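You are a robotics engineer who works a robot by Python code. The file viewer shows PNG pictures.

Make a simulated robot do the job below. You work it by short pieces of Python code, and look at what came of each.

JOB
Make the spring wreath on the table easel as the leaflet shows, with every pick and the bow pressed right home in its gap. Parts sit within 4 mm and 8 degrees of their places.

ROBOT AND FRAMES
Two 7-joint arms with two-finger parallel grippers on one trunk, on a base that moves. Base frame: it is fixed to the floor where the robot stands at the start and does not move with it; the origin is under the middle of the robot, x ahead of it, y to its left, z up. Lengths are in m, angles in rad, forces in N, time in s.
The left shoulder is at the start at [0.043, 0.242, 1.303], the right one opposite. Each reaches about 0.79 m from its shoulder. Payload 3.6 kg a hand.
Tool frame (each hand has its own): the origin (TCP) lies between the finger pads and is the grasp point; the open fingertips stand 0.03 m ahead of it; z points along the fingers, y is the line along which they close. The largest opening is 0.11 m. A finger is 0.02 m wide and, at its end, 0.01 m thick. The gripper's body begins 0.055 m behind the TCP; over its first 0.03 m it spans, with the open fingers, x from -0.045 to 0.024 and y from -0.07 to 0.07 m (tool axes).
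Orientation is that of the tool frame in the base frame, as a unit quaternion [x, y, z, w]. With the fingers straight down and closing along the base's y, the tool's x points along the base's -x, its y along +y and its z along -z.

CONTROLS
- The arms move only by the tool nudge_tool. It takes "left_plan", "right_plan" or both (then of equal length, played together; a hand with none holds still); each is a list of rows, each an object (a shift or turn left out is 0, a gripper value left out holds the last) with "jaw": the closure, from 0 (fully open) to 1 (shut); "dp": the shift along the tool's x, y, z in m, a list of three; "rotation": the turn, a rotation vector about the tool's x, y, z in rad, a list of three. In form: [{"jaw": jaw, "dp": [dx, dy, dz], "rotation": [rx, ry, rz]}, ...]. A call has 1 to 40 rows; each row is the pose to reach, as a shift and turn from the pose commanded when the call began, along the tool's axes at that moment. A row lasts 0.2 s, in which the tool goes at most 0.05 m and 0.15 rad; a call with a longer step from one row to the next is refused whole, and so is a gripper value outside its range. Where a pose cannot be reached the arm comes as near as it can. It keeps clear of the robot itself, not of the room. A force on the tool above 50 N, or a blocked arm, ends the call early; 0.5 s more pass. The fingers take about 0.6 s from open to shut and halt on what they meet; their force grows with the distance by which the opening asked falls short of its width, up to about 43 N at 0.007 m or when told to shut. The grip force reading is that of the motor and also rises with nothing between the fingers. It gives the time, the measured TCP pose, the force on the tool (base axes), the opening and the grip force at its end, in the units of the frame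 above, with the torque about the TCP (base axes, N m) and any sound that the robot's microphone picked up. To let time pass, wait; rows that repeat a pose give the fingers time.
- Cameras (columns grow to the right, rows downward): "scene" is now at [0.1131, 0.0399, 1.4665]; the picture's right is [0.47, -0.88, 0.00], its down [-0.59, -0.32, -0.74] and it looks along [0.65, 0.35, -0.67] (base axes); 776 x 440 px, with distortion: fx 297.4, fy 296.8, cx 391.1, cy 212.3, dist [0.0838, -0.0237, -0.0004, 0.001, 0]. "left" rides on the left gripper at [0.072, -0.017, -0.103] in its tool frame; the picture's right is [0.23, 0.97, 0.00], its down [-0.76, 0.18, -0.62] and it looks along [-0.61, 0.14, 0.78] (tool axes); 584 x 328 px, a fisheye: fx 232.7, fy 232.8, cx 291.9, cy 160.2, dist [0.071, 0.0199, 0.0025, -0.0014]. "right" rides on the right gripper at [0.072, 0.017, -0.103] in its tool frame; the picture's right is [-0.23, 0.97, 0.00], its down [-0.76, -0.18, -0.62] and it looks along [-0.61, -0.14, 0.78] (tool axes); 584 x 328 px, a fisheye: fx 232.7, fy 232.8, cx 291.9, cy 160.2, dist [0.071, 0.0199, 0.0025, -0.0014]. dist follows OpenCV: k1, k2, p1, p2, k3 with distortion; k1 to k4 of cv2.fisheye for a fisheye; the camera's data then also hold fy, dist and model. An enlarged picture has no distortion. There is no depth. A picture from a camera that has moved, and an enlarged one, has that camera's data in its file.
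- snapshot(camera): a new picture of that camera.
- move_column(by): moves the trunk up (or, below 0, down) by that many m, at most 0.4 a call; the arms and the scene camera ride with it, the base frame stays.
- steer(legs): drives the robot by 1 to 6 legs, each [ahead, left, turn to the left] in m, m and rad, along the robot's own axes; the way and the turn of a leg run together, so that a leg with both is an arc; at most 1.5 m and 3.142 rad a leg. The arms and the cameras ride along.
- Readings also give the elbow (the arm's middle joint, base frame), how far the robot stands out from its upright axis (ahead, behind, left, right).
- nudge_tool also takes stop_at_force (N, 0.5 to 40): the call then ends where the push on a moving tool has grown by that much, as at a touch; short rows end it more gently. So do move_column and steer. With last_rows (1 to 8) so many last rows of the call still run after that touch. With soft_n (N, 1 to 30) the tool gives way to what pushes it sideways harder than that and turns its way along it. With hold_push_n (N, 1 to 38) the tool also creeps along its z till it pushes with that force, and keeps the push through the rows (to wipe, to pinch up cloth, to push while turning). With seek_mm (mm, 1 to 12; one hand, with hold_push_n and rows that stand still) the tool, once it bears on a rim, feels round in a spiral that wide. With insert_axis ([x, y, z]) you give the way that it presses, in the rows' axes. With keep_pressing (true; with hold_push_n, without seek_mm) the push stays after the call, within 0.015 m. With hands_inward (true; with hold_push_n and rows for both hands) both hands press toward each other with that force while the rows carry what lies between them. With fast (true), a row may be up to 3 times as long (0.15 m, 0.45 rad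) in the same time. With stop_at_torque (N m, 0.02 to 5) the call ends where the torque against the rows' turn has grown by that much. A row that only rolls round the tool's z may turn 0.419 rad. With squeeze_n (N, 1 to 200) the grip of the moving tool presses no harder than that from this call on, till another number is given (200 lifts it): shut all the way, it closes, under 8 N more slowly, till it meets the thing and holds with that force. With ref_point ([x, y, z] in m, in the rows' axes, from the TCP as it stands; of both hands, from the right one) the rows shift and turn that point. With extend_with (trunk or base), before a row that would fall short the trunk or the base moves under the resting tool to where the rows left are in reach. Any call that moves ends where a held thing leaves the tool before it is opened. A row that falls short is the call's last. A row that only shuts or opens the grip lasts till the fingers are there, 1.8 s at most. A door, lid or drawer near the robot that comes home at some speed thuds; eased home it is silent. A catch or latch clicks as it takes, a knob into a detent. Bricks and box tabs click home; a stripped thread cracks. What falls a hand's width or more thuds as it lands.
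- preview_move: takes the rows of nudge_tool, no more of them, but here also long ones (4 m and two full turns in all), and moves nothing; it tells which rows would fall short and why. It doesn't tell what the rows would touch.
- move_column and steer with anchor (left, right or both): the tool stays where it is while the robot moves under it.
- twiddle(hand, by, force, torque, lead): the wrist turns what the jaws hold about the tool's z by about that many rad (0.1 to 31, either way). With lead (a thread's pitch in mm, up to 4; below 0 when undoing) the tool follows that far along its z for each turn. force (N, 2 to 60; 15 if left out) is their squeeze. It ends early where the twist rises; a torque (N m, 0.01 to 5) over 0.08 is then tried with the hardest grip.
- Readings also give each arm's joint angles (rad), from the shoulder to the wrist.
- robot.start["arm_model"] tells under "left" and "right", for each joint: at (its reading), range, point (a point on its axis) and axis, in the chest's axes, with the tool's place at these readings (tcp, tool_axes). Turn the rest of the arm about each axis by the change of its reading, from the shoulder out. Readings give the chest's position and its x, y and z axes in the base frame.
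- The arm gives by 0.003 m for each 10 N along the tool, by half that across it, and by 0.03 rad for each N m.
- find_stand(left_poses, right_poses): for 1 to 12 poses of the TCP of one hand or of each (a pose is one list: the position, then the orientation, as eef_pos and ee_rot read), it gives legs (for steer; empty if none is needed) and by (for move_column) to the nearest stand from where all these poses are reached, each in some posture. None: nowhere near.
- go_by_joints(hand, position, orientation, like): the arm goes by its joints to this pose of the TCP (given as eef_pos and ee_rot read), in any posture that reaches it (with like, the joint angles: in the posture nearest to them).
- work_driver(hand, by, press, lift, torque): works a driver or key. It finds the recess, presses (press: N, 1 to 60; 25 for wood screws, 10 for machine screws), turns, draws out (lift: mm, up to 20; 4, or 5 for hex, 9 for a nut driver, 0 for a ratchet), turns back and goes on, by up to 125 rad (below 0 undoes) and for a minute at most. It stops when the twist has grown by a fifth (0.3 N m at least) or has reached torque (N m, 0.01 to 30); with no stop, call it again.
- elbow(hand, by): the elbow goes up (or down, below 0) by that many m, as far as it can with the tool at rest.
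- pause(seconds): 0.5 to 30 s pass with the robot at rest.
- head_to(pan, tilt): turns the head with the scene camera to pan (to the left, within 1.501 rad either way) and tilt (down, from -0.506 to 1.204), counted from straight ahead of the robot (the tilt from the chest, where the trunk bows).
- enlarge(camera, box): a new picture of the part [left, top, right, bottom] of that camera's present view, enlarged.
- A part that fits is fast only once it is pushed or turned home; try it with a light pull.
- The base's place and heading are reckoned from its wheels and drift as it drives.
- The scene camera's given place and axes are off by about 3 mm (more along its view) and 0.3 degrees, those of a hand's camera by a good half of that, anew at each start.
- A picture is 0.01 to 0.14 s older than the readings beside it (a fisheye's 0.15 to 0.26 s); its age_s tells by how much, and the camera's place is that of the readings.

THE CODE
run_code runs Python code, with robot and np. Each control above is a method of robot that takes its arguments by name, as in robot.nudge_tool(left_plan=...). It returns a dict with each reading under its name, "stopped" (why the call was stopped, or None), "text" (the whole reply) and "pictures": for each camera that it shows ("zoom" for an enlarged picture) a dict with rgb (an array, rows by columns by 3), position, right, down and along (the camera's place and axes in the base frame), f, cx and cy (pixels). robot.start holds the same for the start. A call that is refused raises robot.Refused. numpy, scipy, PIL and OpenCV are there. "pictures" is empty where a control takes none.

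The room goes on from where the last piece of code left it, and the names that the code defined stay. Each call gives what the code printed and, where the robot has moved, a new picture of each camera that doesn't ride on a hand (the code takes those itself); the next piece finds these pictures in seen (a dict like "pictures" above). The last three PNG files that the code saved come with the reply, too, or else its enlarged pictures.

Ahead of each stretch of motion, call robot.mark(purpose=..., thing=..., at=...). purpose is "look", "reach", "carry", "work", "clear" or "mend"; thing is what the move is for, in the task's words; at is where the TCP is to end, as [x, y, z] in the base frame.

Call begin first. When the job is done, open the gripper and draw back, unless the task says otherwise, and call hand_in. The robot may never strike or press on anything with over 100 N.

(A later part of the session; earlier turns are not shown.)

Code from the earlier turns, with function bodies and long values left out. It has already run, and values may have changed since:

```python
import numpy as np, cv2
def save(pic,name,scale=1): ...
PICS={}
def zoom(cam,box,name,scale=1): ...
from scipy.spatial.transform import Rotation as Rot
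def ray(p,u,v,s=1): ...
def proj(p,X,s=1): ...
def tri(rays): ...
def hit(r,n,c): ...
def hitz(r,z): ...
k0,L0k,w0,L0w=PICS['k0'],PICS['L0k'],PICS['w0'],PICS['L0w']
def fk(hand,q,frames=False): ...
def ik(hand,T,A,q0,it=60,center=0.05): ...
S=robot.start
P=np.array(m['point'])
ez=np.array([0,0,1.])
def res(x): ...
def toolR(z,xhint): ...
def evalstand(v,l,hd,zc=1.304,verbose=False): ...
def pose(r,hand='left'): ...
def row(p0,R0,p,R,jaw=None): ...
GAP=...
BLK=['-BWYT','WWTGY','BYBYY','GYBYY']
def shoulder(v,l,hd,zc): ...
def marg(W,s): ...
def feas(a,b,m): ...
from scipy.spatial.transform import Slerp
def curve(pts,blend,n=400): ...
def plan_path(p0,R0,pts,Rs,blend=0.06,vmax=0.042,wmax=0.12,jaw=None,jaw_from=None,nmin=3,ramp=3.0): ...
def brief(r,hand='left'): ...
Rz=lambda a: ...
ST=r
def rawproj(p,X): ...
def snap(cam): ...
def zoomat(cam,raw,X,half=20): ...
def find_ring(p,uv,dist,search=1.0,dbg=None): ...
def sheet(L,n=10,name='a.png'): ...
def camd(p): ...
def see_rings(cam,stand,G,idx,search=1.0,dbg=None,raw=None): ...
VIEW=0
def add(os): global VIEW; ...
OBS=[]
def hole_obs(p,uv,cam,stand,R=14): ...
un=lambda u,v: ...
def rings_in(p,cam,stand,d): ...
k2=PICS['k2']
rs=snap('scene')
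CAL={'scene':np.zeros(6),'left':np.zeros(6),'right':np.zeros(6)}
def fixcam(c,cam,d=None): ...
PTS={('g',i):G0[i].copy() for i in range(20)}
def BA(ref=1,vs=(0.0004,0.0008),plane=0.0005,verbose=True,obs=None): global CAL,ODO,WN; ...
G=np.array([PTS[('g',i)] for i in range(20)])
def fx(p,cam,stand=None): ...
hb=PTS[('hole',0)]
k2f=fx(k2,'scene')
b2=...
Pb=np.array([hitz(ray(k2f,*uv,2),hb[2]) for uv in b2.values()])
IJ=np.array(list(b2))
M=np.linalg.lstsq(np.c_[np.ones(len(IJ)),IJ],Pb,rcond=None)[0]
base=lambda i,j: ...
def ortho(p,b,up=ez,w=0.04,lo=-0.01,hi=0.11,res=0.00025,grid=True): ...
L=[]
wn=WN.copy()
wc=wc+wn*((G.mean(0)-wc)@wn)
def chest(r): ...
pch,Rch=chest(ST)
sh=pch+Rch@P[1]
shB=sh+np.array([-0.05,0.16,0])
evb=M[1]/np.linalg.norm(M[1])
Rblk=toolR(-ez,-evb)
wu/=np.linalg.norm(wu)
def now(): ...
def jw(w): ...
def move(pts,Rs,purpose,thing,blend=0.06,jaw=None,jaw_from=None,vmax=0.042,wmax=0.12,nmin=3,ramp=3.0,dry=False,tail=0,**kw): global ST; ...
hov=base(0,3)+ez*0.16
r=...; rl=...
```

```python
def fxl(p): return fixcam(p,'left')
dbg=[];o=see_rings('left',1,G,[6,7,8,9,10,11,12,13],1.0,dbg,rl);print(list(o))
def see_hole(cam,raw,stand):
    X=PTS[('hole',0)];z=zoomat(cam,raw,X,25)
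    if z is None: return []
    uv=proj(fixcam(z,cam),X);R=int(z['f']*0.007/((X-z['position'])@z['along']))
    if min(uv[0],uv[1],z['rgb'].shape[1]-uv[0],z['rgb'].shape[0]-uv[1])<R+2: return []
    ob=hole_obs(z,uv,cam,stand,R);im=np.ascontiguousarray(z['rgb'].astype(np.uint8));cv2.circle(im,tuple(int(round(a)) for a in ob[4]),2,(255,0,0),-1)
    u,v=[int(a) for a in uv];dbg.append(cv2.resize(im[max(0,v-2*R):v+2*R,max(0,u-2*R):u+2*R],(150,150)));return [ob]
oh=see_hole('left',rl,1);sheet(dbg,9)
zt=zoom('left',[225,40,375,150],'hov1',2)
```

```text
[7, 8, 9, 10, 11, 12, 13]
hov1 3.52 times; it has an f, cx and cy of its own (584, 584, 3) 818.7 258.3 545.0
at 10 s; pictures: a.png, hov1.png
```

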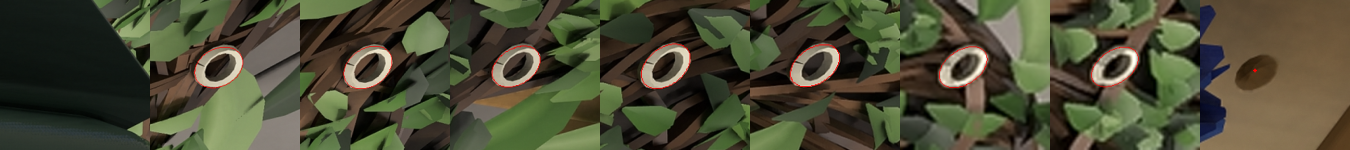

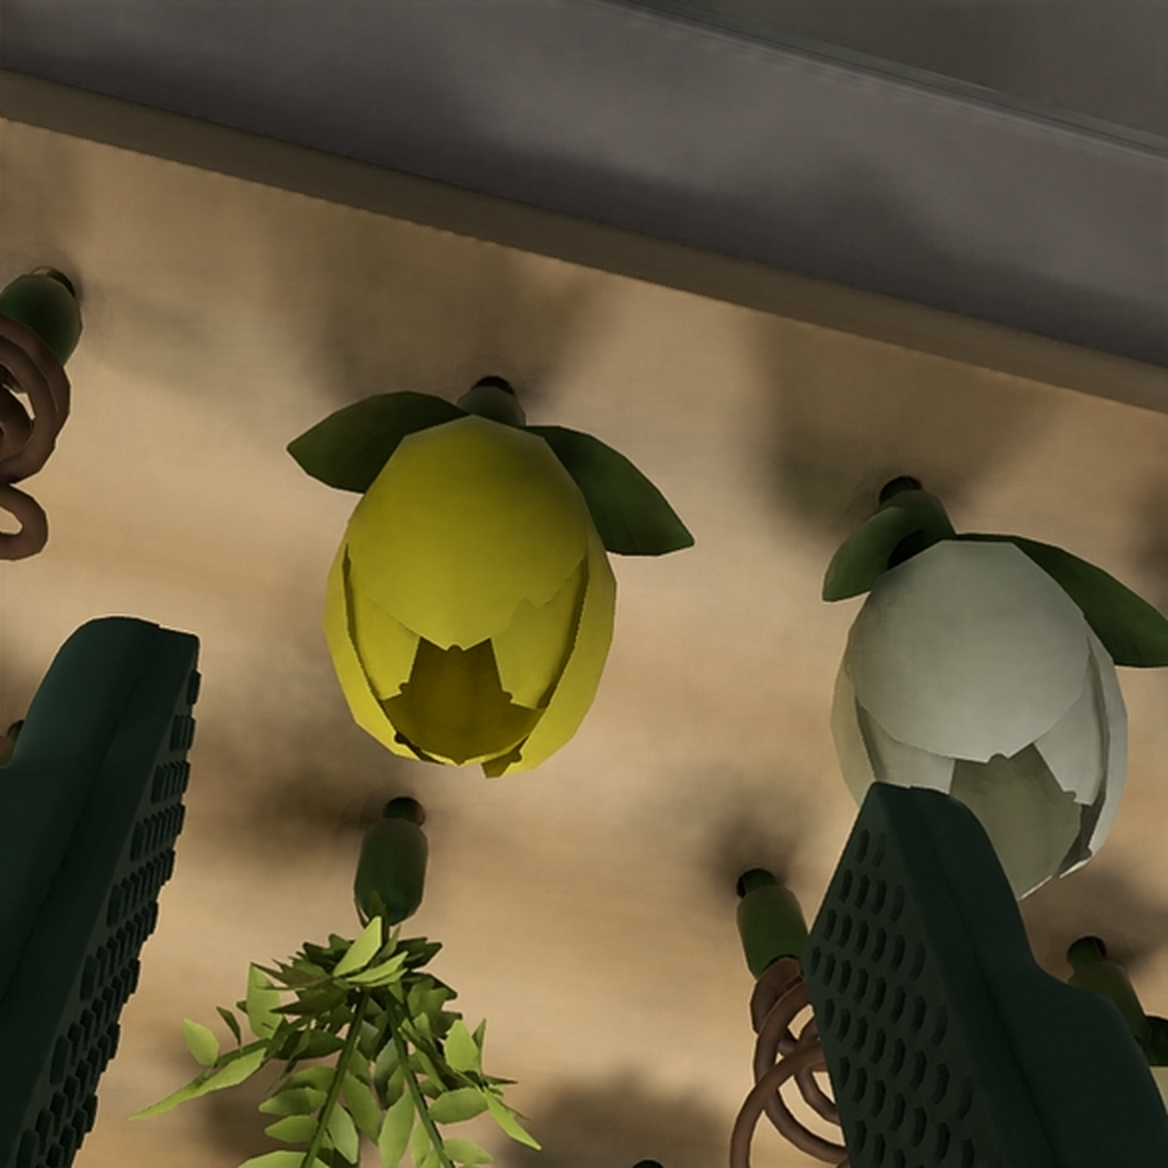

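```python
L1k=PICS['L1k']
# the hole as seen by the hand camera from the earlier pose at this stand
v_prev=[o_['view'] for o_ in OBS if o_['cam']=='left' and o_['stand']==1][0]
ob=hole_obs(L1k,un(1063,225),'left',1,12);OBS.append(dict(key=ob[0],cam='left',stand=1,c=ob[3],uv=ob[4],view=v_prev,sig=0.0003))
add(list(o.values())+oh)
s=BA();G=np.array([PTS[('g',i)] for i in range(20)]);hb=PTS[('hole',0)];print(hb,G[[4,14]])
def regrid():
    global M
    k2f=fx(k2,'scene',1);Pb=np.array([hitz(ray(k2f,*uv,2),PTS[('hole',0)][2]) for uv in b2.values()])
    M=np.linalg.lstsq(np.c_[np.ones(len(IJ)),IJ],Pb,rcond=None)[0];M[0]=PTS[('hole',0)];print(M,np.linalg.norm(M[1:],axis=1),np.arctan2(M[1,1],M[1,0]))
regrid()
def virt(p,X,half,res,up):
    """view turned to look straight at X; res: m per pixel at X's distance"""
    d=X-p['position'];D=np.linalg.norm(d);d/=D;r_=np.cross(d,up);r_/=np.linalg.norm(r_);dn=np.cross(d,r_);n=int(2*half/res)
    q=dict(position=p['position'],right=r_,down=dn,along=d,f=D/res,cx=(n-1)/2,cy=(n-1)/2)
    a=(np.arange(n)-(n-1)/2)*res;Y=X+a[None,:,None]*r_+a[:,None,None]*dn;uv=proj(p,Y).astype(np.float32)
    q['rgb']=np.ascontiguousarray(cv2.remap(p['rgb'].astype(np.uint8),uv[...,0],uv[...,1],cv2.INTER_CUBIC));return q
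def head_mask(im,kind):
    im=cv2.GaussianBlur(im,(0,0),1.2).astype(np.float32);R_,G_,B_=im[...,0],im[...,1],im[...,2]
    if kind=='Y': m=(B_<0.42*G_)&(R_>0.92*G_)&(G_>25)
    if kind=='B': m=(B_>1.25*R_)&(B_>1.25*G_)
    if kind=='W': m=(R_<1.1*G_)&(B_>0.66*G_)&(G_>55)&(R_>0.85*G_)
    m=cv2.morphologyEx(m.astype(np.uint8),cv2.MORPH_OPEN,np.ones((5,5),np.uint8));m=cv2.morphologyEx(m,cv2.MORPH_CLOSE,np.ones((7,7),np.uint8))
    cs,_=cv2.findContours(m,cv2.RETR_EXTERNAL,cv2.CHAIN_APPROX_NONE);c0=(im.shape[1]/2,im.shape[0]/2)
    c=max(cs,key=lambda c:cv2.pointPolygonTest(c,c0,True));return cv2.convexHull(c)
def head_ray(p,X,kind,up=ez,dbg=None):
    q=virt(p,X,0.04,0.0002,up);h=head_mask(q['rgb'],kind);mo=cv2.moments(h);c=(mo['m10']/mo['m00'],mo['m01']/mo['m00'])
    if dbg is not None:
        im=q['rgb'].copy();cv2.polylines(im,[h],True,(255,0,0),1);cv2.drawMarker(im,(int(c[0]),int(c[1])),(255,0,0),0,12);cv2.drawMarker(im,(200,200),(0,255,255),1,12);dbg.append(im)
    return ray(q,*c),np.array(cv2.boundingRect(h)[2:])*0.0002
dbg=[];Xh=base(0,3)+ez*0.069
rr=[head_ray(p,Xh,'Y',ez,dbg) for p in (fxl(zt),fx(L1k,'left'),fx(k2,'scene'),fx(PICS['k1_1'],'scene',0))];sheet(dbg,4)
X,e=tri([a for a,b in rr]);print(X,e,(X-base(0,3))*1e3,[b for a,b in rr]);print(hitz(rr[0][0],X[2])-X)
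# finger tips' inner front corners in the tool frame
p,R=pose(ST);ztf=fxl(zt)
for uv,y in (((197,636),-0.029),((875,783),0.029)):
    o_,d_=ray(ztf,*uv,2);ot,dt=R.T@(o_-p),R.T@d_;print(ot,ot+dt*(0.03-ot[2])/dt[2])
```

```text
rms mm 0.08213502259594345 max 0.5233576449840127
scene [ 0.7  1.7 -6.9  4.2 -2.4 -1.2] [1.6 1.6 2.1 2.  2.2 1.8]
left [ 0.8 -0.   1.5 -2.6  1.2  2.1] [1.3 1.3 2.1 1.7 2.1 1.8]
right [ 0.5  0.3 -0.2 -0.8  0.2 -0.6] [1.5 1.5 2.2 2.2 2.3 2.1]
odo [[0.6884 0.978  1.9442]] n [-0.402  -0.066   0.9132] tilt 24.041606361632077 az 0.16277804670427062
view mm/mrad [0.03 0.04 0.12 0.14 0.24 0.24]
plane res [ 0.   0.   0.1  0.  -0.  -0.  -0.1  0.1 -0.   0.1  0.   0.1 -0.2 -0.   0.1 -0.   0.   0.  -0.1 -0. ] pt sd [2.  2.  2.3]
[0.5192 0.389  0.8585] [[0.7623 0.5726 1.0218]
 [0.5293 0.8532 0.9397]]
[[ 0.5192  0.389   0.8585]
 [ 0.0741  0.0123 -0.    ]
 [ 0.011  -0.0671 -0.    ]] [0.0751 0.068 ] 0.16391510976039933
[0.558  0.1885 0.9271] [0.0007 0.0005 0.0005 0.0007] [ 5.8157  0.7087 68.5721] [array([0.0356, 0.042 ]), array([0.0354, 0.0392]), array([0.0354, 0.0414]), array([0.0366, 0.047 ])]
[0.0007 0.0001 0.    ]
[ 0.0715 -0.0163 -0.1037] [ 0.0095 -0.0299  0.03  ]
[ 0.0715 -0.0163 -0.1037] [0.0094 0.0316 0.03  ]
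at 10 s; pictures: a.png
```

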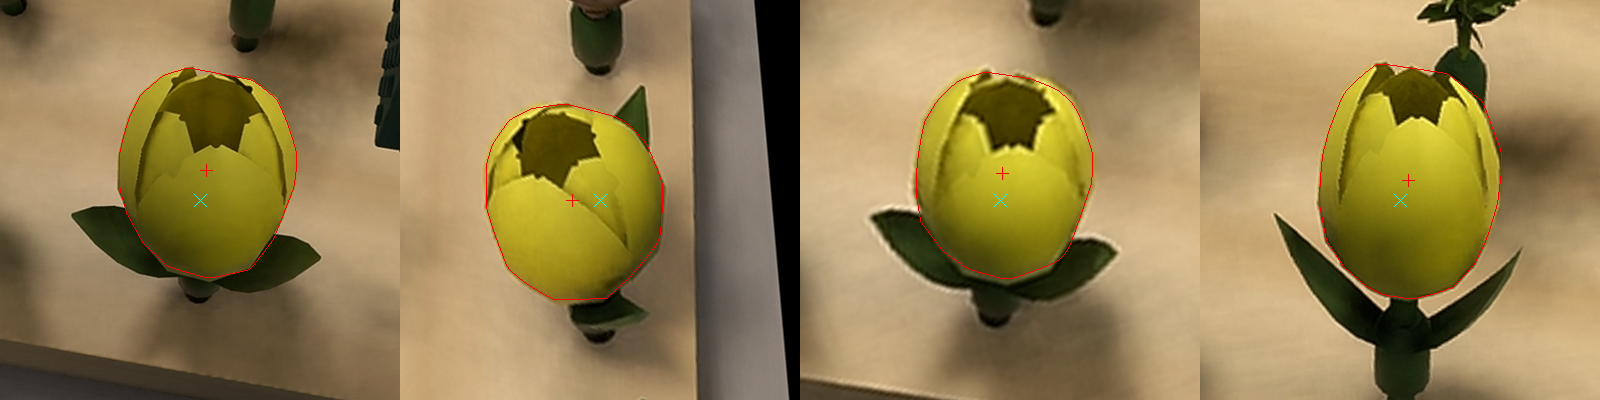

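```python
wn=WN.copy();wu=ez-wn*wn[2];wu/=np.linalg.norm(wu);Rwr=toolR(-wn,-wu);evb=M[1]/np.linalg.norm(M[1])
def grasp(Xh,b,up,thing,squeeze=15,xhint=None,via=None):
    global ST,AX
    AX=Xh-(b-ez*0.015);AX/=np.linalg.norm(AX);Rg=toolR(-AX,-evb if xhint is None else xhint);pg=Xh+AX*up
    p0,R0=pose(ST)
    rows,_=plan_path(p0,R0,[pg+AX*0.045,pg],[Rg,Rg],blend=0.03,vmax=0.03,ramp=3)
    rows.append(dict(rows[-1]));rows.append(dict(rows[-1],jaw=1.0))
    pv=robot.preview_move(left_plan=rows)['text']
    if 'every row is in reach' not in pv: print(pv);return
    robot.mark(purpose='reach',thing=thing,at=pg.tolist())
    ST=robot.nudge_tool(left_plan=rows,squeeze_n=squeeze);brief(ST);p,R=pose(ST);print('   off mm',((p-pg)*1e3).round(1),(Rot.from_matrix(R@Rg.T).as_rotvec()*1e3).round(1),'lean',np.degrees(np.arccos(AX[2])).round(1))
    return ST
Xh=X+np.array([0.0003,-0.0005,0])
r=grasp(Xh,base(0,3),0.014,'yellow tulip');print(r['text'])
zg=zoom('left',[225,40,375,190],'g1',2)
```

```text
t 12.7 stop None pos [0.5616, 0.1869, 0.9402] F [0.6, -2.0, 0.4] T [-0.13, -0.05, 0.01] w 0.0478 g 12.8 q [1.293, 0.613, -1.808, 2.082, 1.66, -1.606, 2.194]
   off mm [ 2.3 -1.1 -0.8] [0.2 3.  0. ] lean 4.2
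t: 12.7
left_eef_pos: [0.5616, 0.1869, 0.9402]
left_ee_rot: [-0.082, 0.996, 0.002, -0.038]
left_ft_force: [0.6, -2.0, 0.4]
left_mean force: [0.09, 0.2, -0.3]
left_torque: [-0.13, -0.05, 0.01]
left_gripper_width: 0.0478
left_grip_force: 12.8
left_joint angles: [1.293, 0.613, -1.808, 2.082, 1.66, -1.606, 2.194]
left_elbow: [0.55, 0.4656, 1.2061]
right_eef_pos: [0.541, -0.3503, 1.1224]
right_ee_rot: [0.441, 0.897, 0.001, -0.001]
right_ft_force: [-0.4, -0.3, 0.4]
right_mean force: [-0.03, 0.1, -0.12]
right_torque: [-0.02, 0.0, 0.02]
right_gripper_width: 0.1099
right_grip_force: 0.0
right_joint angles: [1.939, 1.663, -1.829, 2.257, -2.215, 1.986, -2.299]
right_elbow: [0.2861, -0.4819, 1.2979]
left joints allow a turn about the tool's z of: [5.236, -0.698]
trunk travel left (down, up): [-0.418, 0.345]
robot x, y, heading: [0.25, 0.0738, -0.016]
stands out: [0.385, 0.308, 0.464, 0.621]
chest position: [0.271, 0.0709, 1.3053]
chest axes: [[0.998, -0.0128, -0.0624], [0.0128, 0.9999, 0.0002], [0.0624, -0.001, 0.9981]]
head pan, tilt: [0.719, 0.799]
g1 3.52 times; it has an f, cx and cy of its own (584, 584, 3) 818.7 258.3 472.7
at 13 s; pictures: scene, g1.png
```

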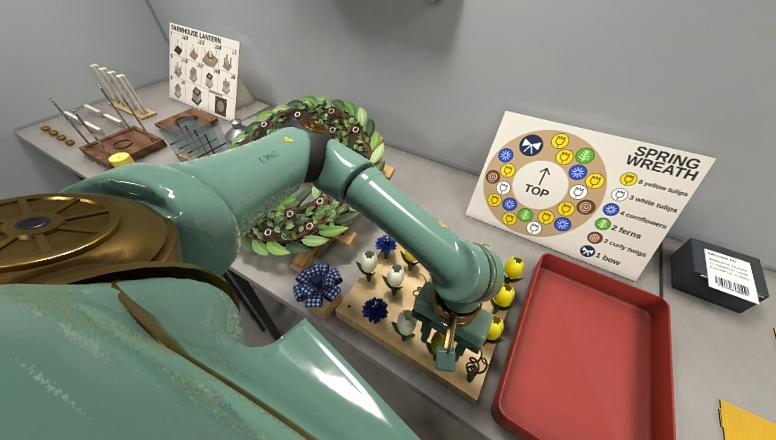

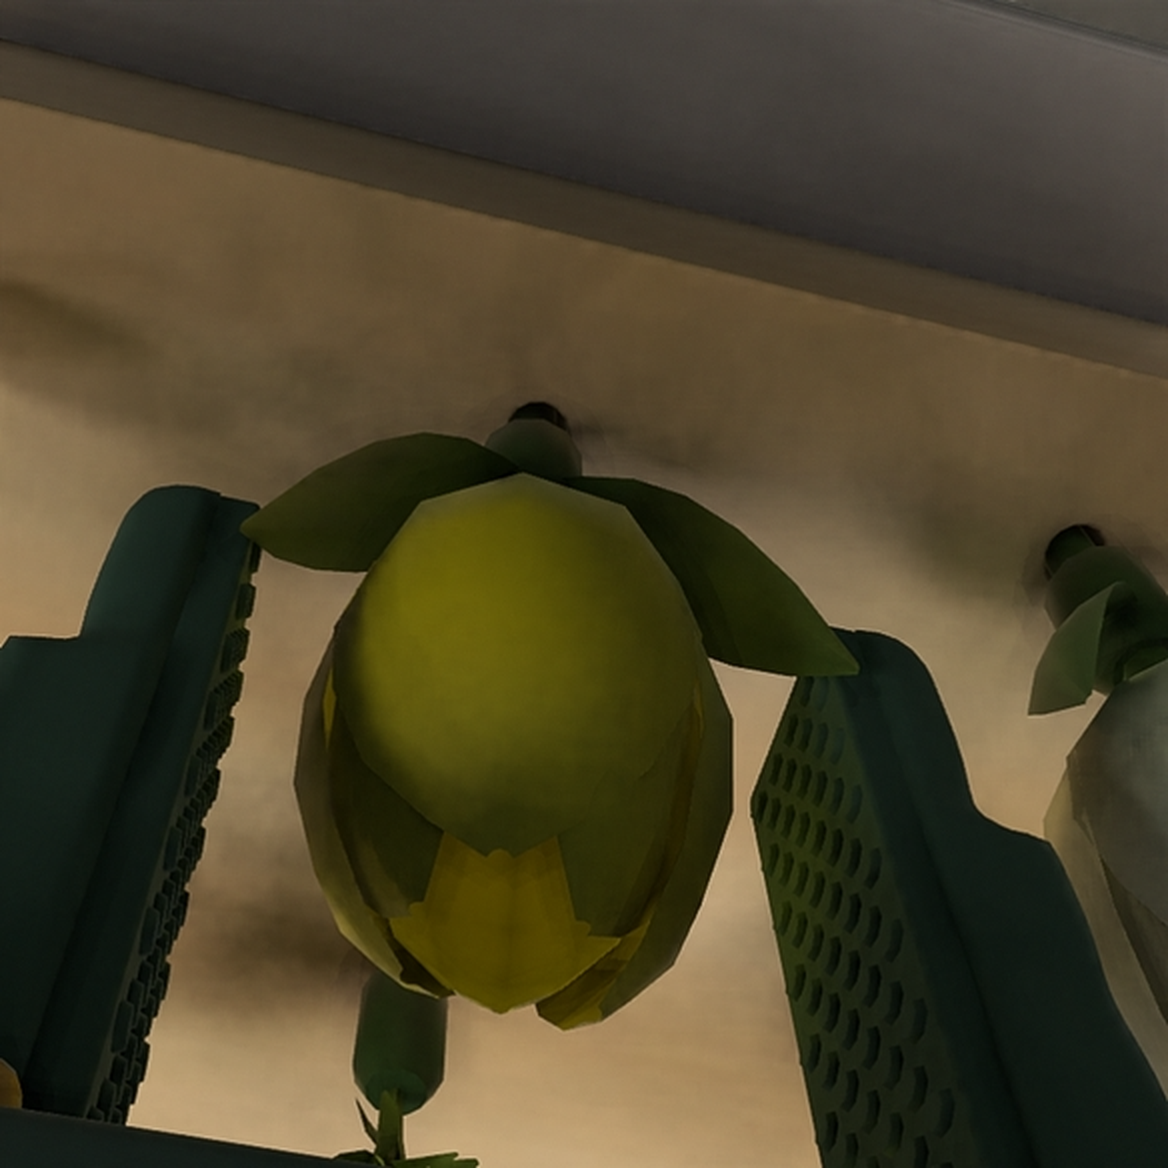

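```python
ST=robot.pause(seconds=0.5);brief(ST)
zg=zoom('left',[225,40,375,190],'g1',1)
rs=snap('scene');z=zoomat('scene',rs,base(0,3)+ez*0.06,35);save(z,'a.png')
```

```text
t 13.2 stop None pos [0.5615, 0.187, 0.9402] F [0.7, -0.1, 0.0] T [-0.01, -0.04, -0.01] w 0.0478 g 12.7 q [1.292, 0.614, -1.808, 2.082, 1.658, -1.604, 2.192]
g1 3.52 times; it has an f, cx and cy of its own (584, 584, 3) 818.7 258.3 472.7
at 13 s; pictures: scene, g1.png, a.png
```

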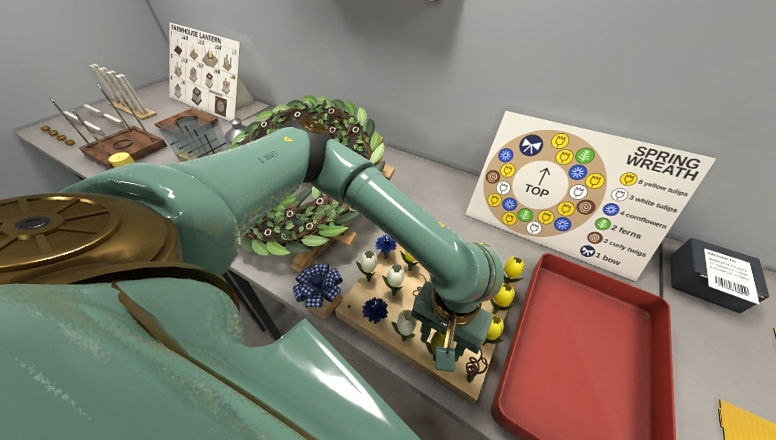

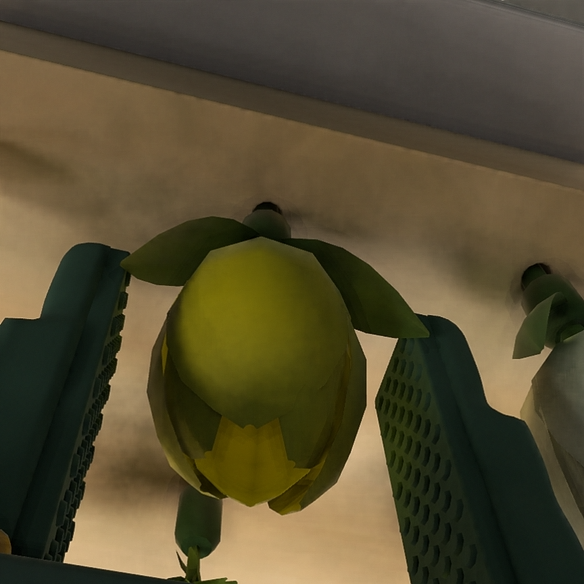

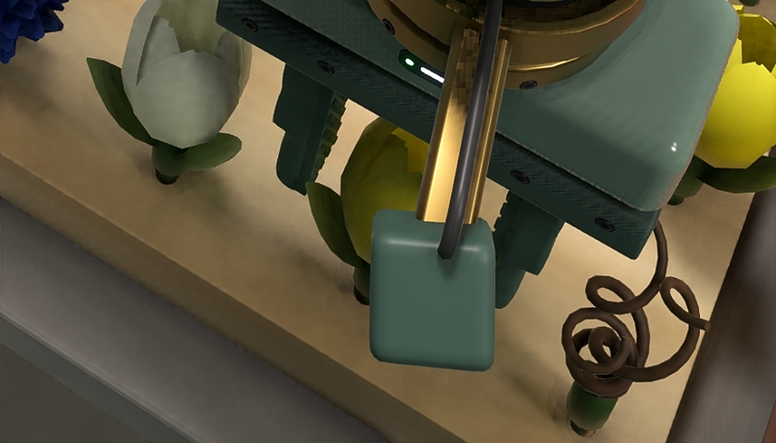

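```python
p,R=pose(ST);zgf=fxl(zg);L1f=fx(L1k,'left')
for a,b,c in (((289,448),(241,529),(208,125)),((694,542),(859,668),(400,135))):
    X1,e=tri([ray(ztf,*a,2),ray(L1f,*c,2)]);X2,e2=tri([ray(ztf,*a,2),ray(zgf,*b,2)]);print(R.T@(X1-p)*1e3,e*1e3,R.T@(X2-p)*1e3,e2*1e3,(X1-base(0,3))*1e3)
dbg=[]
rh,sz=head_ray(zgf,Xh,'Y',ez,dbg);ot,dt=R.T@(rh[0]-p),R.T@rh[1];print('head in tool',(ot+dt*(0.0135-ot[2])/dt[2])*1e3,sz, R.T@(Xh-p)*1e3)
sheet(dbg,1)
```

```text
[ 16.8276 -22.6831  12.146 ] [0.3522 0.3522] [  9.6025 -25.1346  28.462 ] [1.0608 1.0608] [ -4.4262 -25.9195  70.6225]
[16.9108 27.0574 13.6978] [0.8972 0.8972] [11.3494 28.4358 23.9312] [0.4085 0.4085] [-12.7417  23.1347  69.5895]
head in tool [ 1.3094 -0.0207 13.5   ] [0.0354 0.0452] [ 2.0323  1.3526 13.3305]
at 13 s; pictures: a.png
```

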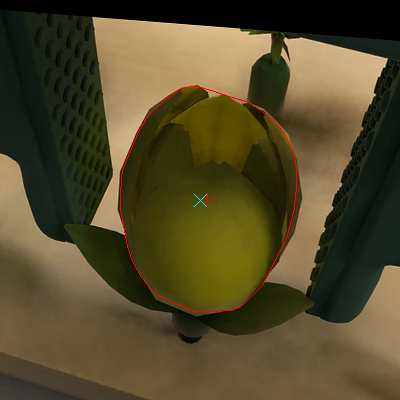

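```python
INBLK={(i,j) for i in range(4) for j in range(5) if BLK[i][j]!='-'}-{(0,3)};PLACED=set();BOW_IN=True
bowb=np.array([0.497,0.453,0.86])
def segd(Q,a,b):
    t=np.clip((Q-a)@(b-a)/((b-a)@(b-a)),0,1);return np.linalg.norm(Q-a-t[:,None]*(b-a),axis=1)
def clearance(ab,tip=None,half=0.024,skip_blk=(),skip_gap=(),hr=0.026):
    pts=[[x,s_*(half+y),z,0.002] for x in(-.01,.01) for s_ in(-1,1) for y,z in((0,0.03),(0.011,0.03),(0.018,0.005))]+[[x,y,-0.055,0] for x in(-.045,0,.024) for y in(-.07,0,.07)]+[[0.08,-0.017,-0.1,0.03]]
    if tip is not None: pts+=[[0,0,z,0.006] for z in np.linspace(0.05,tip,6)]+[[0,0,0.02,hr]]
    pts=np.array(pts);best={};
    dense=[]
    for (pa,Ra),(pb,Rb) in zip(ab[:-1],ab[1:]):
        for t in np.linspace(0,1,4,endpoint=False): dense.append(((1-t)*(pa+pts[:,:3]@Ra.T)+t*(pb+pts[:,:3]@Rb.T)))
    dense.append(ab[-1][0]+pts[:,:3]@ab[-1][1].T);Q=np.vstack(dense);rad=np.tile(pts[:,3],len(dense))
    for ij in INBLK-set(skip_blk): best[ij]=(segd(Q,base(*ij)+ez*0.04,base(*ij)+ez*0.08)-0.027-rad).min()
    for g in PLACED-set(skip_gap): best[g]=(segd(Q,G[g]+wn*0.03,G[g]+wn*0.075)-0.027-rad).min()
    if BOW_IN: best['bow']=(np.maximum(np.linalg.norm(Q[:,:2]-bowb[:2],axis=1)-0.07,Q[:,2]-0.94)-rad).min()
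    c=G.mean(0);h=(Q-c)@wn;rr_=np.linalg.norm(np.cross(Q-wc,wn),axis=1);best['wreath']=(np.maximum(h-0.008,rr_-0.26)).min()
    return [(k,round(float(v)*1e3)) for k,v in sorted(best.items(),key=lambda kv:kv[1])[:4]]
def wrist_d(ab):
    pch,Rch=chest(ST);sh=pch+Rch@P[1];d=[np.linalg.norm(p-R[:,2]*0.19-sh) for p,R in ab];return round(min(d),3),round(max(d),3)
p0,R0=pose(ST);g=14
Rmid=Slerp([0,1],Rot.from_matrix([R0,Rwr]))(0.3).as_matrix()
pts=[p0-R0[:,2]*0.17,np.array([0.615,0.42,1.13]),G[g]+wn*0.19+[0.03,-0.08,0.0125],G[g]+wn*0.16];Rs=[R0,Rmid,Rwr,Rwr]
rows,ab=plan_path(p0,R0,pts,Rs,[0.06,0.12,0.08]);print(len(rows),clearance([(p0,R0)]+ab,0.12),wrist_d(ab))
move(pts,Rs,'carry','yellow tulip',blend=[0.06,0.12,0.08],dry=True)
```

```text
22 [((0, 4), -5), ((0, 2), -1), ((1, 3), 13), ((1, 4), 28)] (np.float64(0.302), np.float64(0.529))
22 rows every row is in reach
at 13 s; pictures: scene
```

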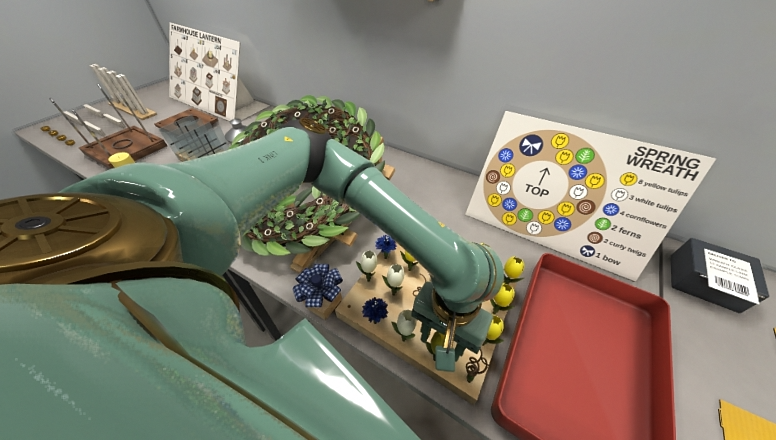

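```python
r=move(pts,Rs,'carry','yellow tulip',blend=[0.06,0.12,0.08])
rl=snap('left');save(rl,'b.png',2)
zp=zoomat('left',rl,G[g]+wn*0.03,45);save(zp,'a.png',2)
rs=snap('scene');zs=zoomat('scene',rs,G[g]+wn*0.08,40);save(zs,'c.png',2)
```

```text
t 18.1 stop None pos [0.4639, 0.8392, 1.0889] F [0.3, 0.7, -0.7] T [0.04, 0.0, -0.02] w 0.0475 g 12.4 q [2.046, 2.018, -1.819, 1.22, 2.061, -1.529, -0.19]
   off mm [-1.1 -3.5  3.1] mrad [-3.3 -3.  -1.9] 22 rows
at 18 s; pictures: scene, b.png, a.png, c.png
```

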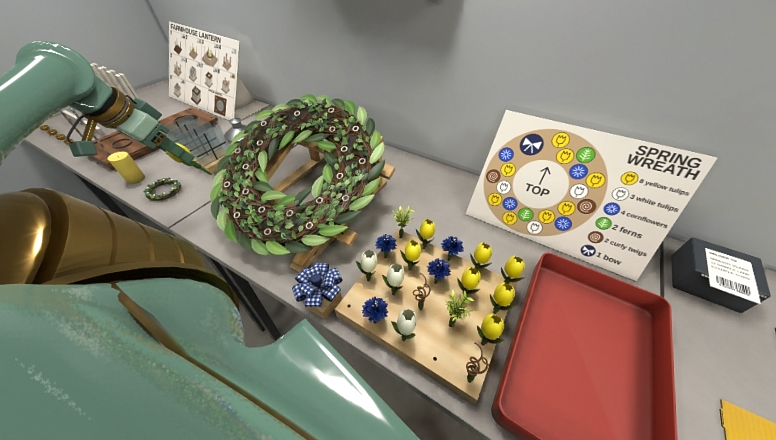

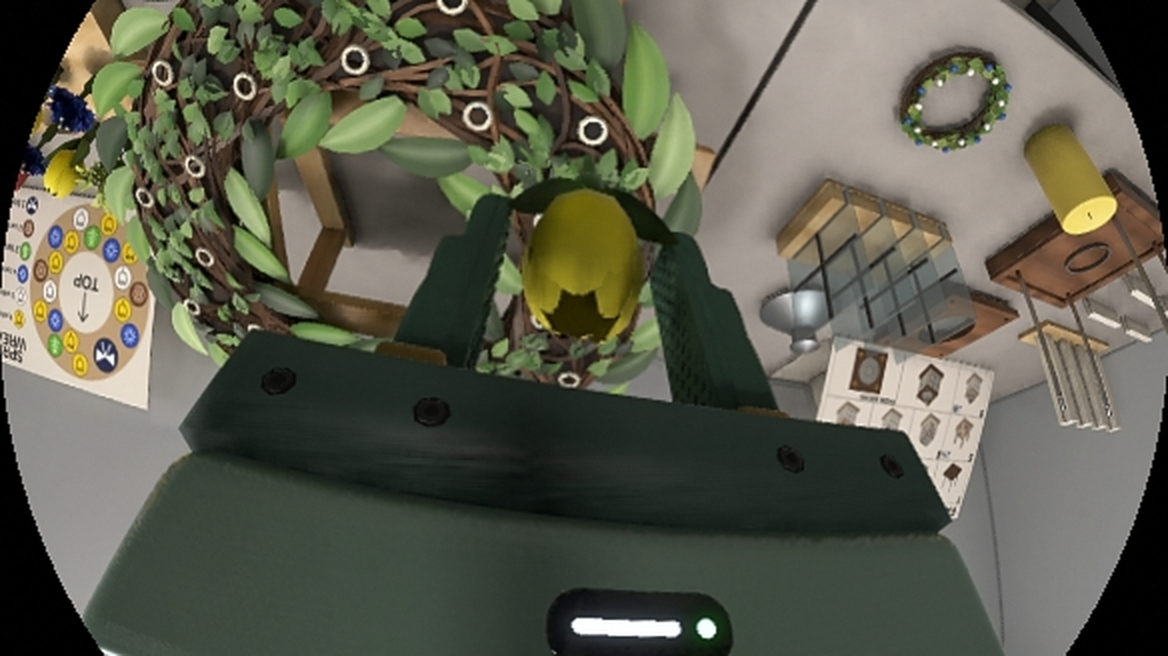

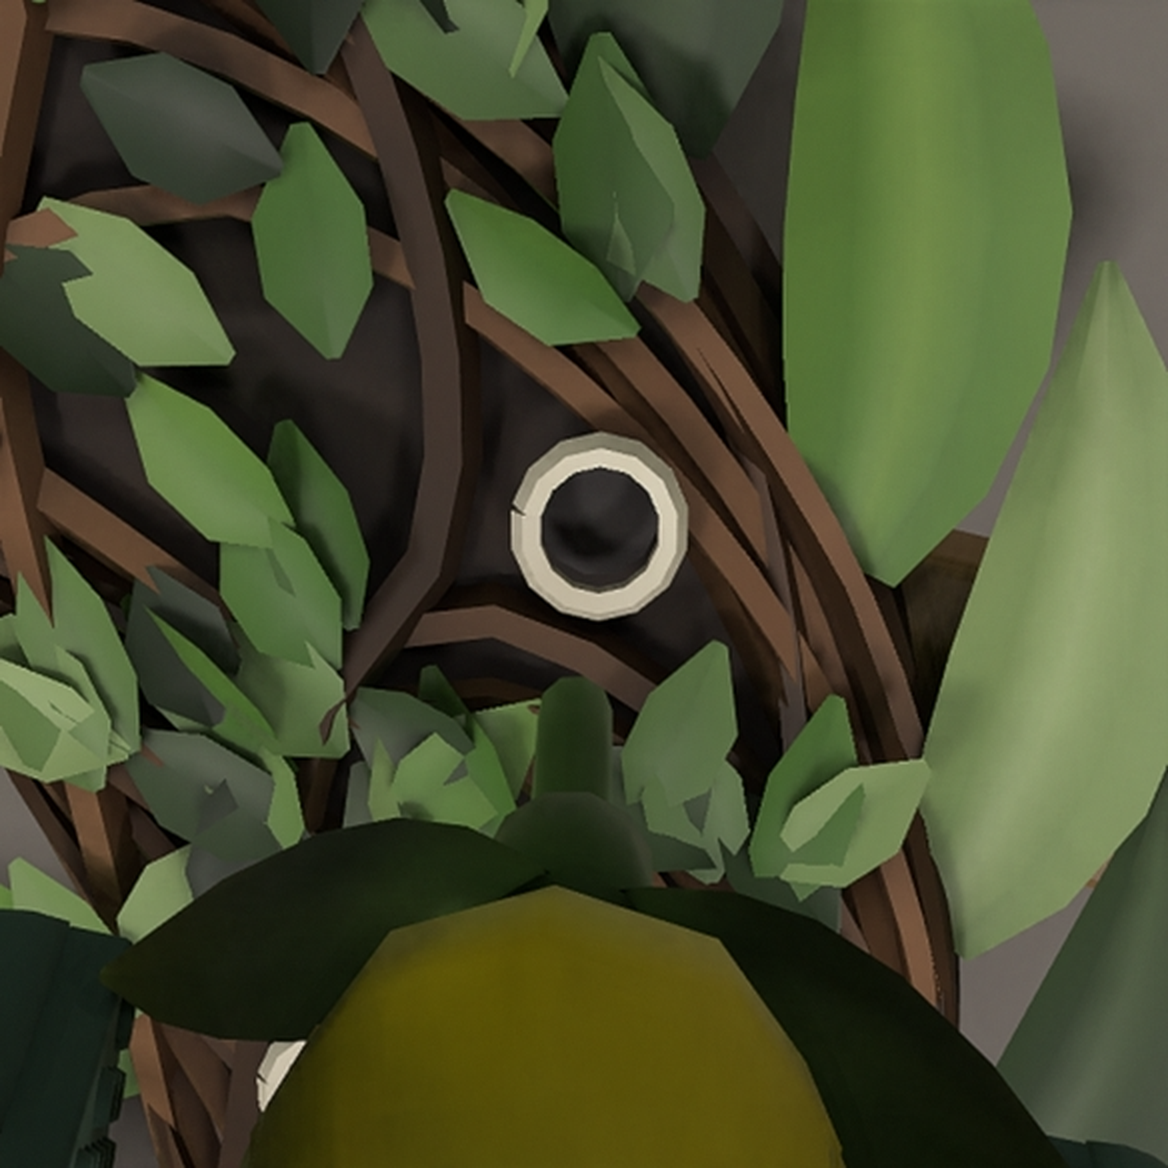

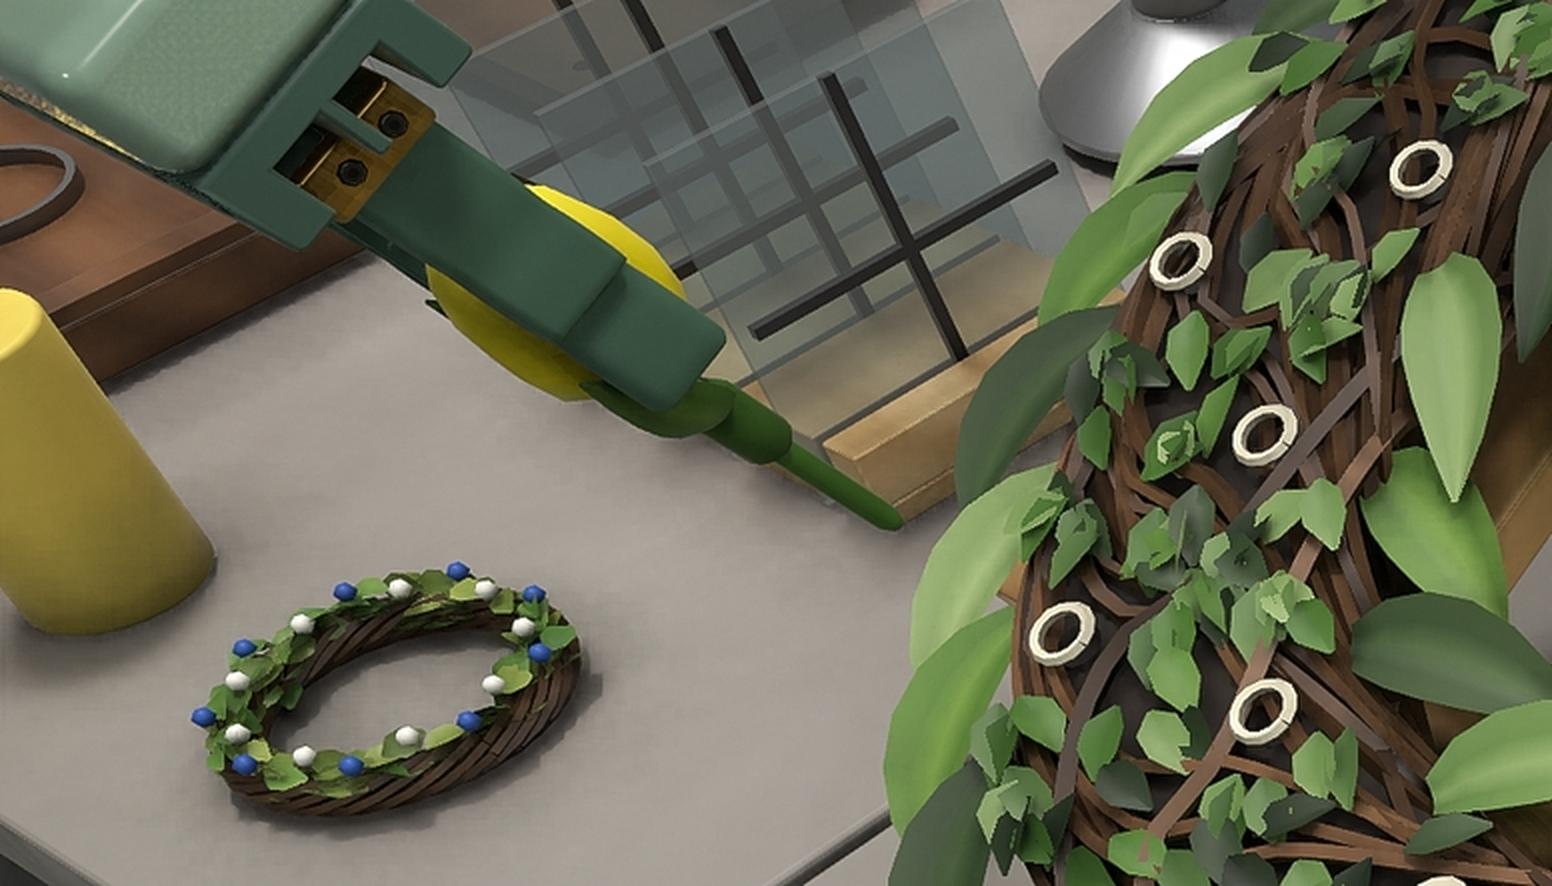

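```python
dbg=[];oa=see_rings('left',1,G,[3,4,5,6,7,8,9,11,13,14,18],0.6,dbg,rl);ob_=see_rings('scene',1,G,range(20),0.5,None,rs);sheet(dbg,11);print(list(oa),len(ob_))
add(oa.values());add(list(ob_.values())+see_hole('scene',rs,1))
s=BA();G=np.array([PTS[('g',i)] for i in range(20)]);print(PTS[('hole',0)],G[[4,14]])
p,R=pose(ST);zpf=fxl(zp);zsf=fx(zs,'scene')
for nm,a,b in (('tip shoulder',(574,712),(884,514)),('collar low',(571,862),(768,441))):
    X,e=tri([ray(zpf,*a,2),ray(zsf,*b,2)]);print(nm,R.T@(X-p)*1e3,e*1e3)
print('gap in tool',R.T@(G[g]-p)*1e3)
for nm,b in (('very tip',(904,525)),('shoulder',(884,514)),('collar end',(781,449)),('collar top',(715,408))):
    o_,d_=ray(zsf,*b,2);ot,dt=R.T@(o_-p),R.T@d_;print(nm,(ot+dt*(0-ot[1])/dt[1])*1e3)
D=(G[g]-zpf['position'])@zpf['along'];print('ring outer/inner mm',178/2*D/zpf['f']*1e3,118/2*D/zpf['f']*1e3)
```

```text
[4, 5, 6, 7, 8, 9, 11, 13, 14, 18] 20
rms mm 0.10153010508106529 max 0.7595041363489541
scene [-0.5  0.6 -8.9  4.2  0.1 -1.2] [1.6 1.5 1.8 1.7 1.6 1.5]
left [ 1.9  1.5  0.7 -2.3 -1.7  2.1] [1.4 1.2 1.7 1.6 1.2 1.3]
right [-0.2  0.7 -0.6 -1.3 -0.7  0.5] [1.4 1.4 2.  2.  2.1 1.8]
odo [[1.555  0.0869 2.0419]] n [-0.4013 -0.066   0.9136] tilt 23.995537108153528 az 0.16304140286895097
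view mm/mrad [0.31 0.17 0.21 0.44 0.37 0.2 ]
plane res [-0.   0.   0.1  0.  -0.  -0.1 -0.1  0.1  0.   0.1  0.1  0.1 -0.3  0.1  0.1 -0.1 -0.   0.  -0.  -0. ] pt sd [1.6 1.6 1.6]
[0.5201 0.3901 0.8578] [[0.7653 0.5748 1.021 ]
 [0.5311 0.8563 0.9387]]
tip shoulder [ -0.328    4.0226 106.6626] [0.7893 0.7893]
collar low [ 0.6895  3.2386 73.2836] [0.8202 0.8202]
gap in tool [ -1.4986   6.6961 165.3208]
very tip [ -1.1538   0.     108.8197]
shoulder [ -0.6942   0.     103.1583]
collar end [ 0.1093  0.     73.99  ]
collar top [ 0.707   0.     56.4383]
ring outer/inner mm 17.387668585936026 11.526656703036243
at 18 s; pictures: a.png
```

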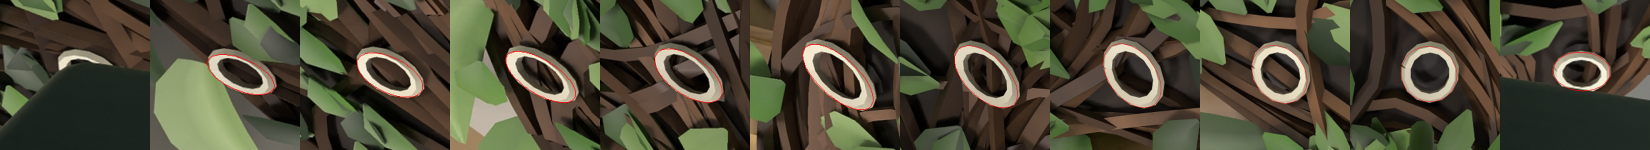

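```python
def find_ring(p,uv,dist,search=1.0,dbg=None):
    rp=p['f']*0.0085/dist;R=int(rp*(2.0+search))+3
    u0,v0=int(round(uv[0])),int(round(uv[1]));H,W=p['rgb'].shape[:2]
    if not(0<=u0<W and 0<=v0<H): return None
    x0,y0=max(0,u0-R),max(0,v0-R);im=p['rgb'][y0:v0+R,x0:u0+R].astype(np.float32)
    k=max(1,int(round(30/rp)));im=cv2.resize(im,None,fx=k,fy=k,interpolation=cv2.INTER_CUBIC);sm=cv2.GaussianBlur(im,(0,0),max(0.8,k*0.4))
    g=np.minimum(sm[...,2]*1.12,np.minimum(sm[...,0],sm[...,1]));top=np.percentile(g,98);best=None
    for thr in (0.42,0.52,0.66):
        m=((g>thr*top)&(np.abs(sm[...,1]-sm[...,0])<(0.075 if thr<0.6 else 0.13)*sm[...,0]+3)).astype(np.uint8)
        m=cv2.morphologyEx(m,cv2.MORPH_OPEN,np.ones((3,3),np.uint8));m=cv2.morphologyEx(m,cv2.MORPH_CLOSE,np.ones((5,5),np.uint8))
        cs,hi=cv2.findContours(m,cv2.RETR_CCOMP,cv2.CHAIN_APPROX_NONE)
        for i,c in enumerate(cs):
            if hi[0][i][3]!=-1 or len(c)<30 or hi[0][i][2]==-1: continue
            pts=c[:,0].astype(np.float32)
            for it in range(4):
                e=cv2.fitEllipse(pts);(cx,cy),(a,b),an=e;an=np.radians(an);d=c[:,0]-[cx,cy]
                rr=np.hypot((d@[np.cos(an),np.sin(an)])/(a/2),(d@[-np.sin(an),np.cos(an)])/(b/2))
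                keep=np.abs(rr-1)<max(0.03,np.percentile(np.abs(rr-1),75));pts=c[keep,0].astype(np.float32)
            if not 0.55<np.sqrt(a*b)/2/k/rp<1.9 or np.percentile(np.abs(rr-1),80)>0.05: continue
            cc=np.array([(cx+0.5)/k-0.5+x0,(cy+0.5)/k-0.5+y0]);sc=np.linalg.norm(cc-uv)
            if best is None or sc<best[0]: best=(sc,cc,e)
        if best: break
    if dbg is not None:
        o=np.ascontiguousarray(np.clip(im,0,255).astype(np.uint8))
        if best: cv2.ellipse(o,best[2],(255,0,0),1)
        dbg.append(cv2.resize(o,(150,150),interpolation=cv2.INTER_AREA))
    return None if best is None else (best[1],np.array(best[2][1])/k)
OBS=[o for o in OBS if o['view']!=VIEW-1]
dbg=[];oa=see_rings('left',1,G,[4,5,6,7,8,9,11,13,14],0.6,dbg,rl);sheet(dbg,9);add(oa.values())
# nominal mount of the left camera in the tool frame, and the fingertip corners as marks
def Acam(c): return Rot.from_matrix(np.stack([c['right'],c['down'],c['along']],1)).as_matrix()
p0_,R0_=pose(S);MT=[(R0_.T@(L0k['position']-p0_),R0_.T@Acam(L0k)),(R.T@(zp['position']-p),R.T@Acam(zp))];print(MT)
mt_p=np.mean([m[0] for m in MT],0);mt_R=Rot.from_matrix([m[1] for m in MT]).mean().as_matrix()
def tcam(c): return dict(position=mt_p,right=mt_R[:,0],down=mt_R[:,1],along=mt_R[:,2],f=c['f'],cx=c['cx'],cy=c['cy'])
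FING=[(tcam(zt),(197,636),-1,0.058),(tcam(zt),(875,783),1,0.058),(tcam(L0k),(194,275),-1,0.11),(tcam(L0w),(385,357),1,0.11),(tcam(L1k),(569,824),-1,0.11)]
for c,uv,sg,w in FING:
    for d in (np.zeros(6),CAL['left']):
        o_,d_=ray(fixcam(c,'left',d),*uv,2);X=o_+d_*(0.03-o_[2])/d_[2];print((X*1e3).round(2),round((sg*X[1]-w/2)*1e3,2),end=' | ')
    print()
```

```text
[(array([ 0.0731, -0.0162, -0.1042]), array([[ 0.2261, -0.7598, -0.6095],
       [ 0.9741,  0.1771,  0.1406],
       [ 0.0011, -0.6255,  0.7802]])), (array([ 0.0722, -0.0174, -0.1029]), array([[ 0.2279, -0.7605, -0.608 ],
       [ 0.9737,  0.1771,  0.1435],
       [-0.0015, -0.6247,  0.7808]]))]
[ 10.78 -30.4   30.  ] 1.4 | [  9.16 -28.39  30.  ] -0.61 | 
[10.74 31.09 30.  ] 2.09 | [ 8.93 33.35 30.  ] 4.35 | 
[ 10.76 -56.81  30.  ] 1.81 | [  9.21 -54.9   30.  ] -0.1 | 
[10.62 57.35 30.  ] 2.35 | [ 8.74 59.74 30.  ] 4.74 | 
[ 10.65 -56.89  30.  ] 1.89 | [  9.1  -54.98  30.  ] -0.02 |
at 18 s; pictures: a.png
```

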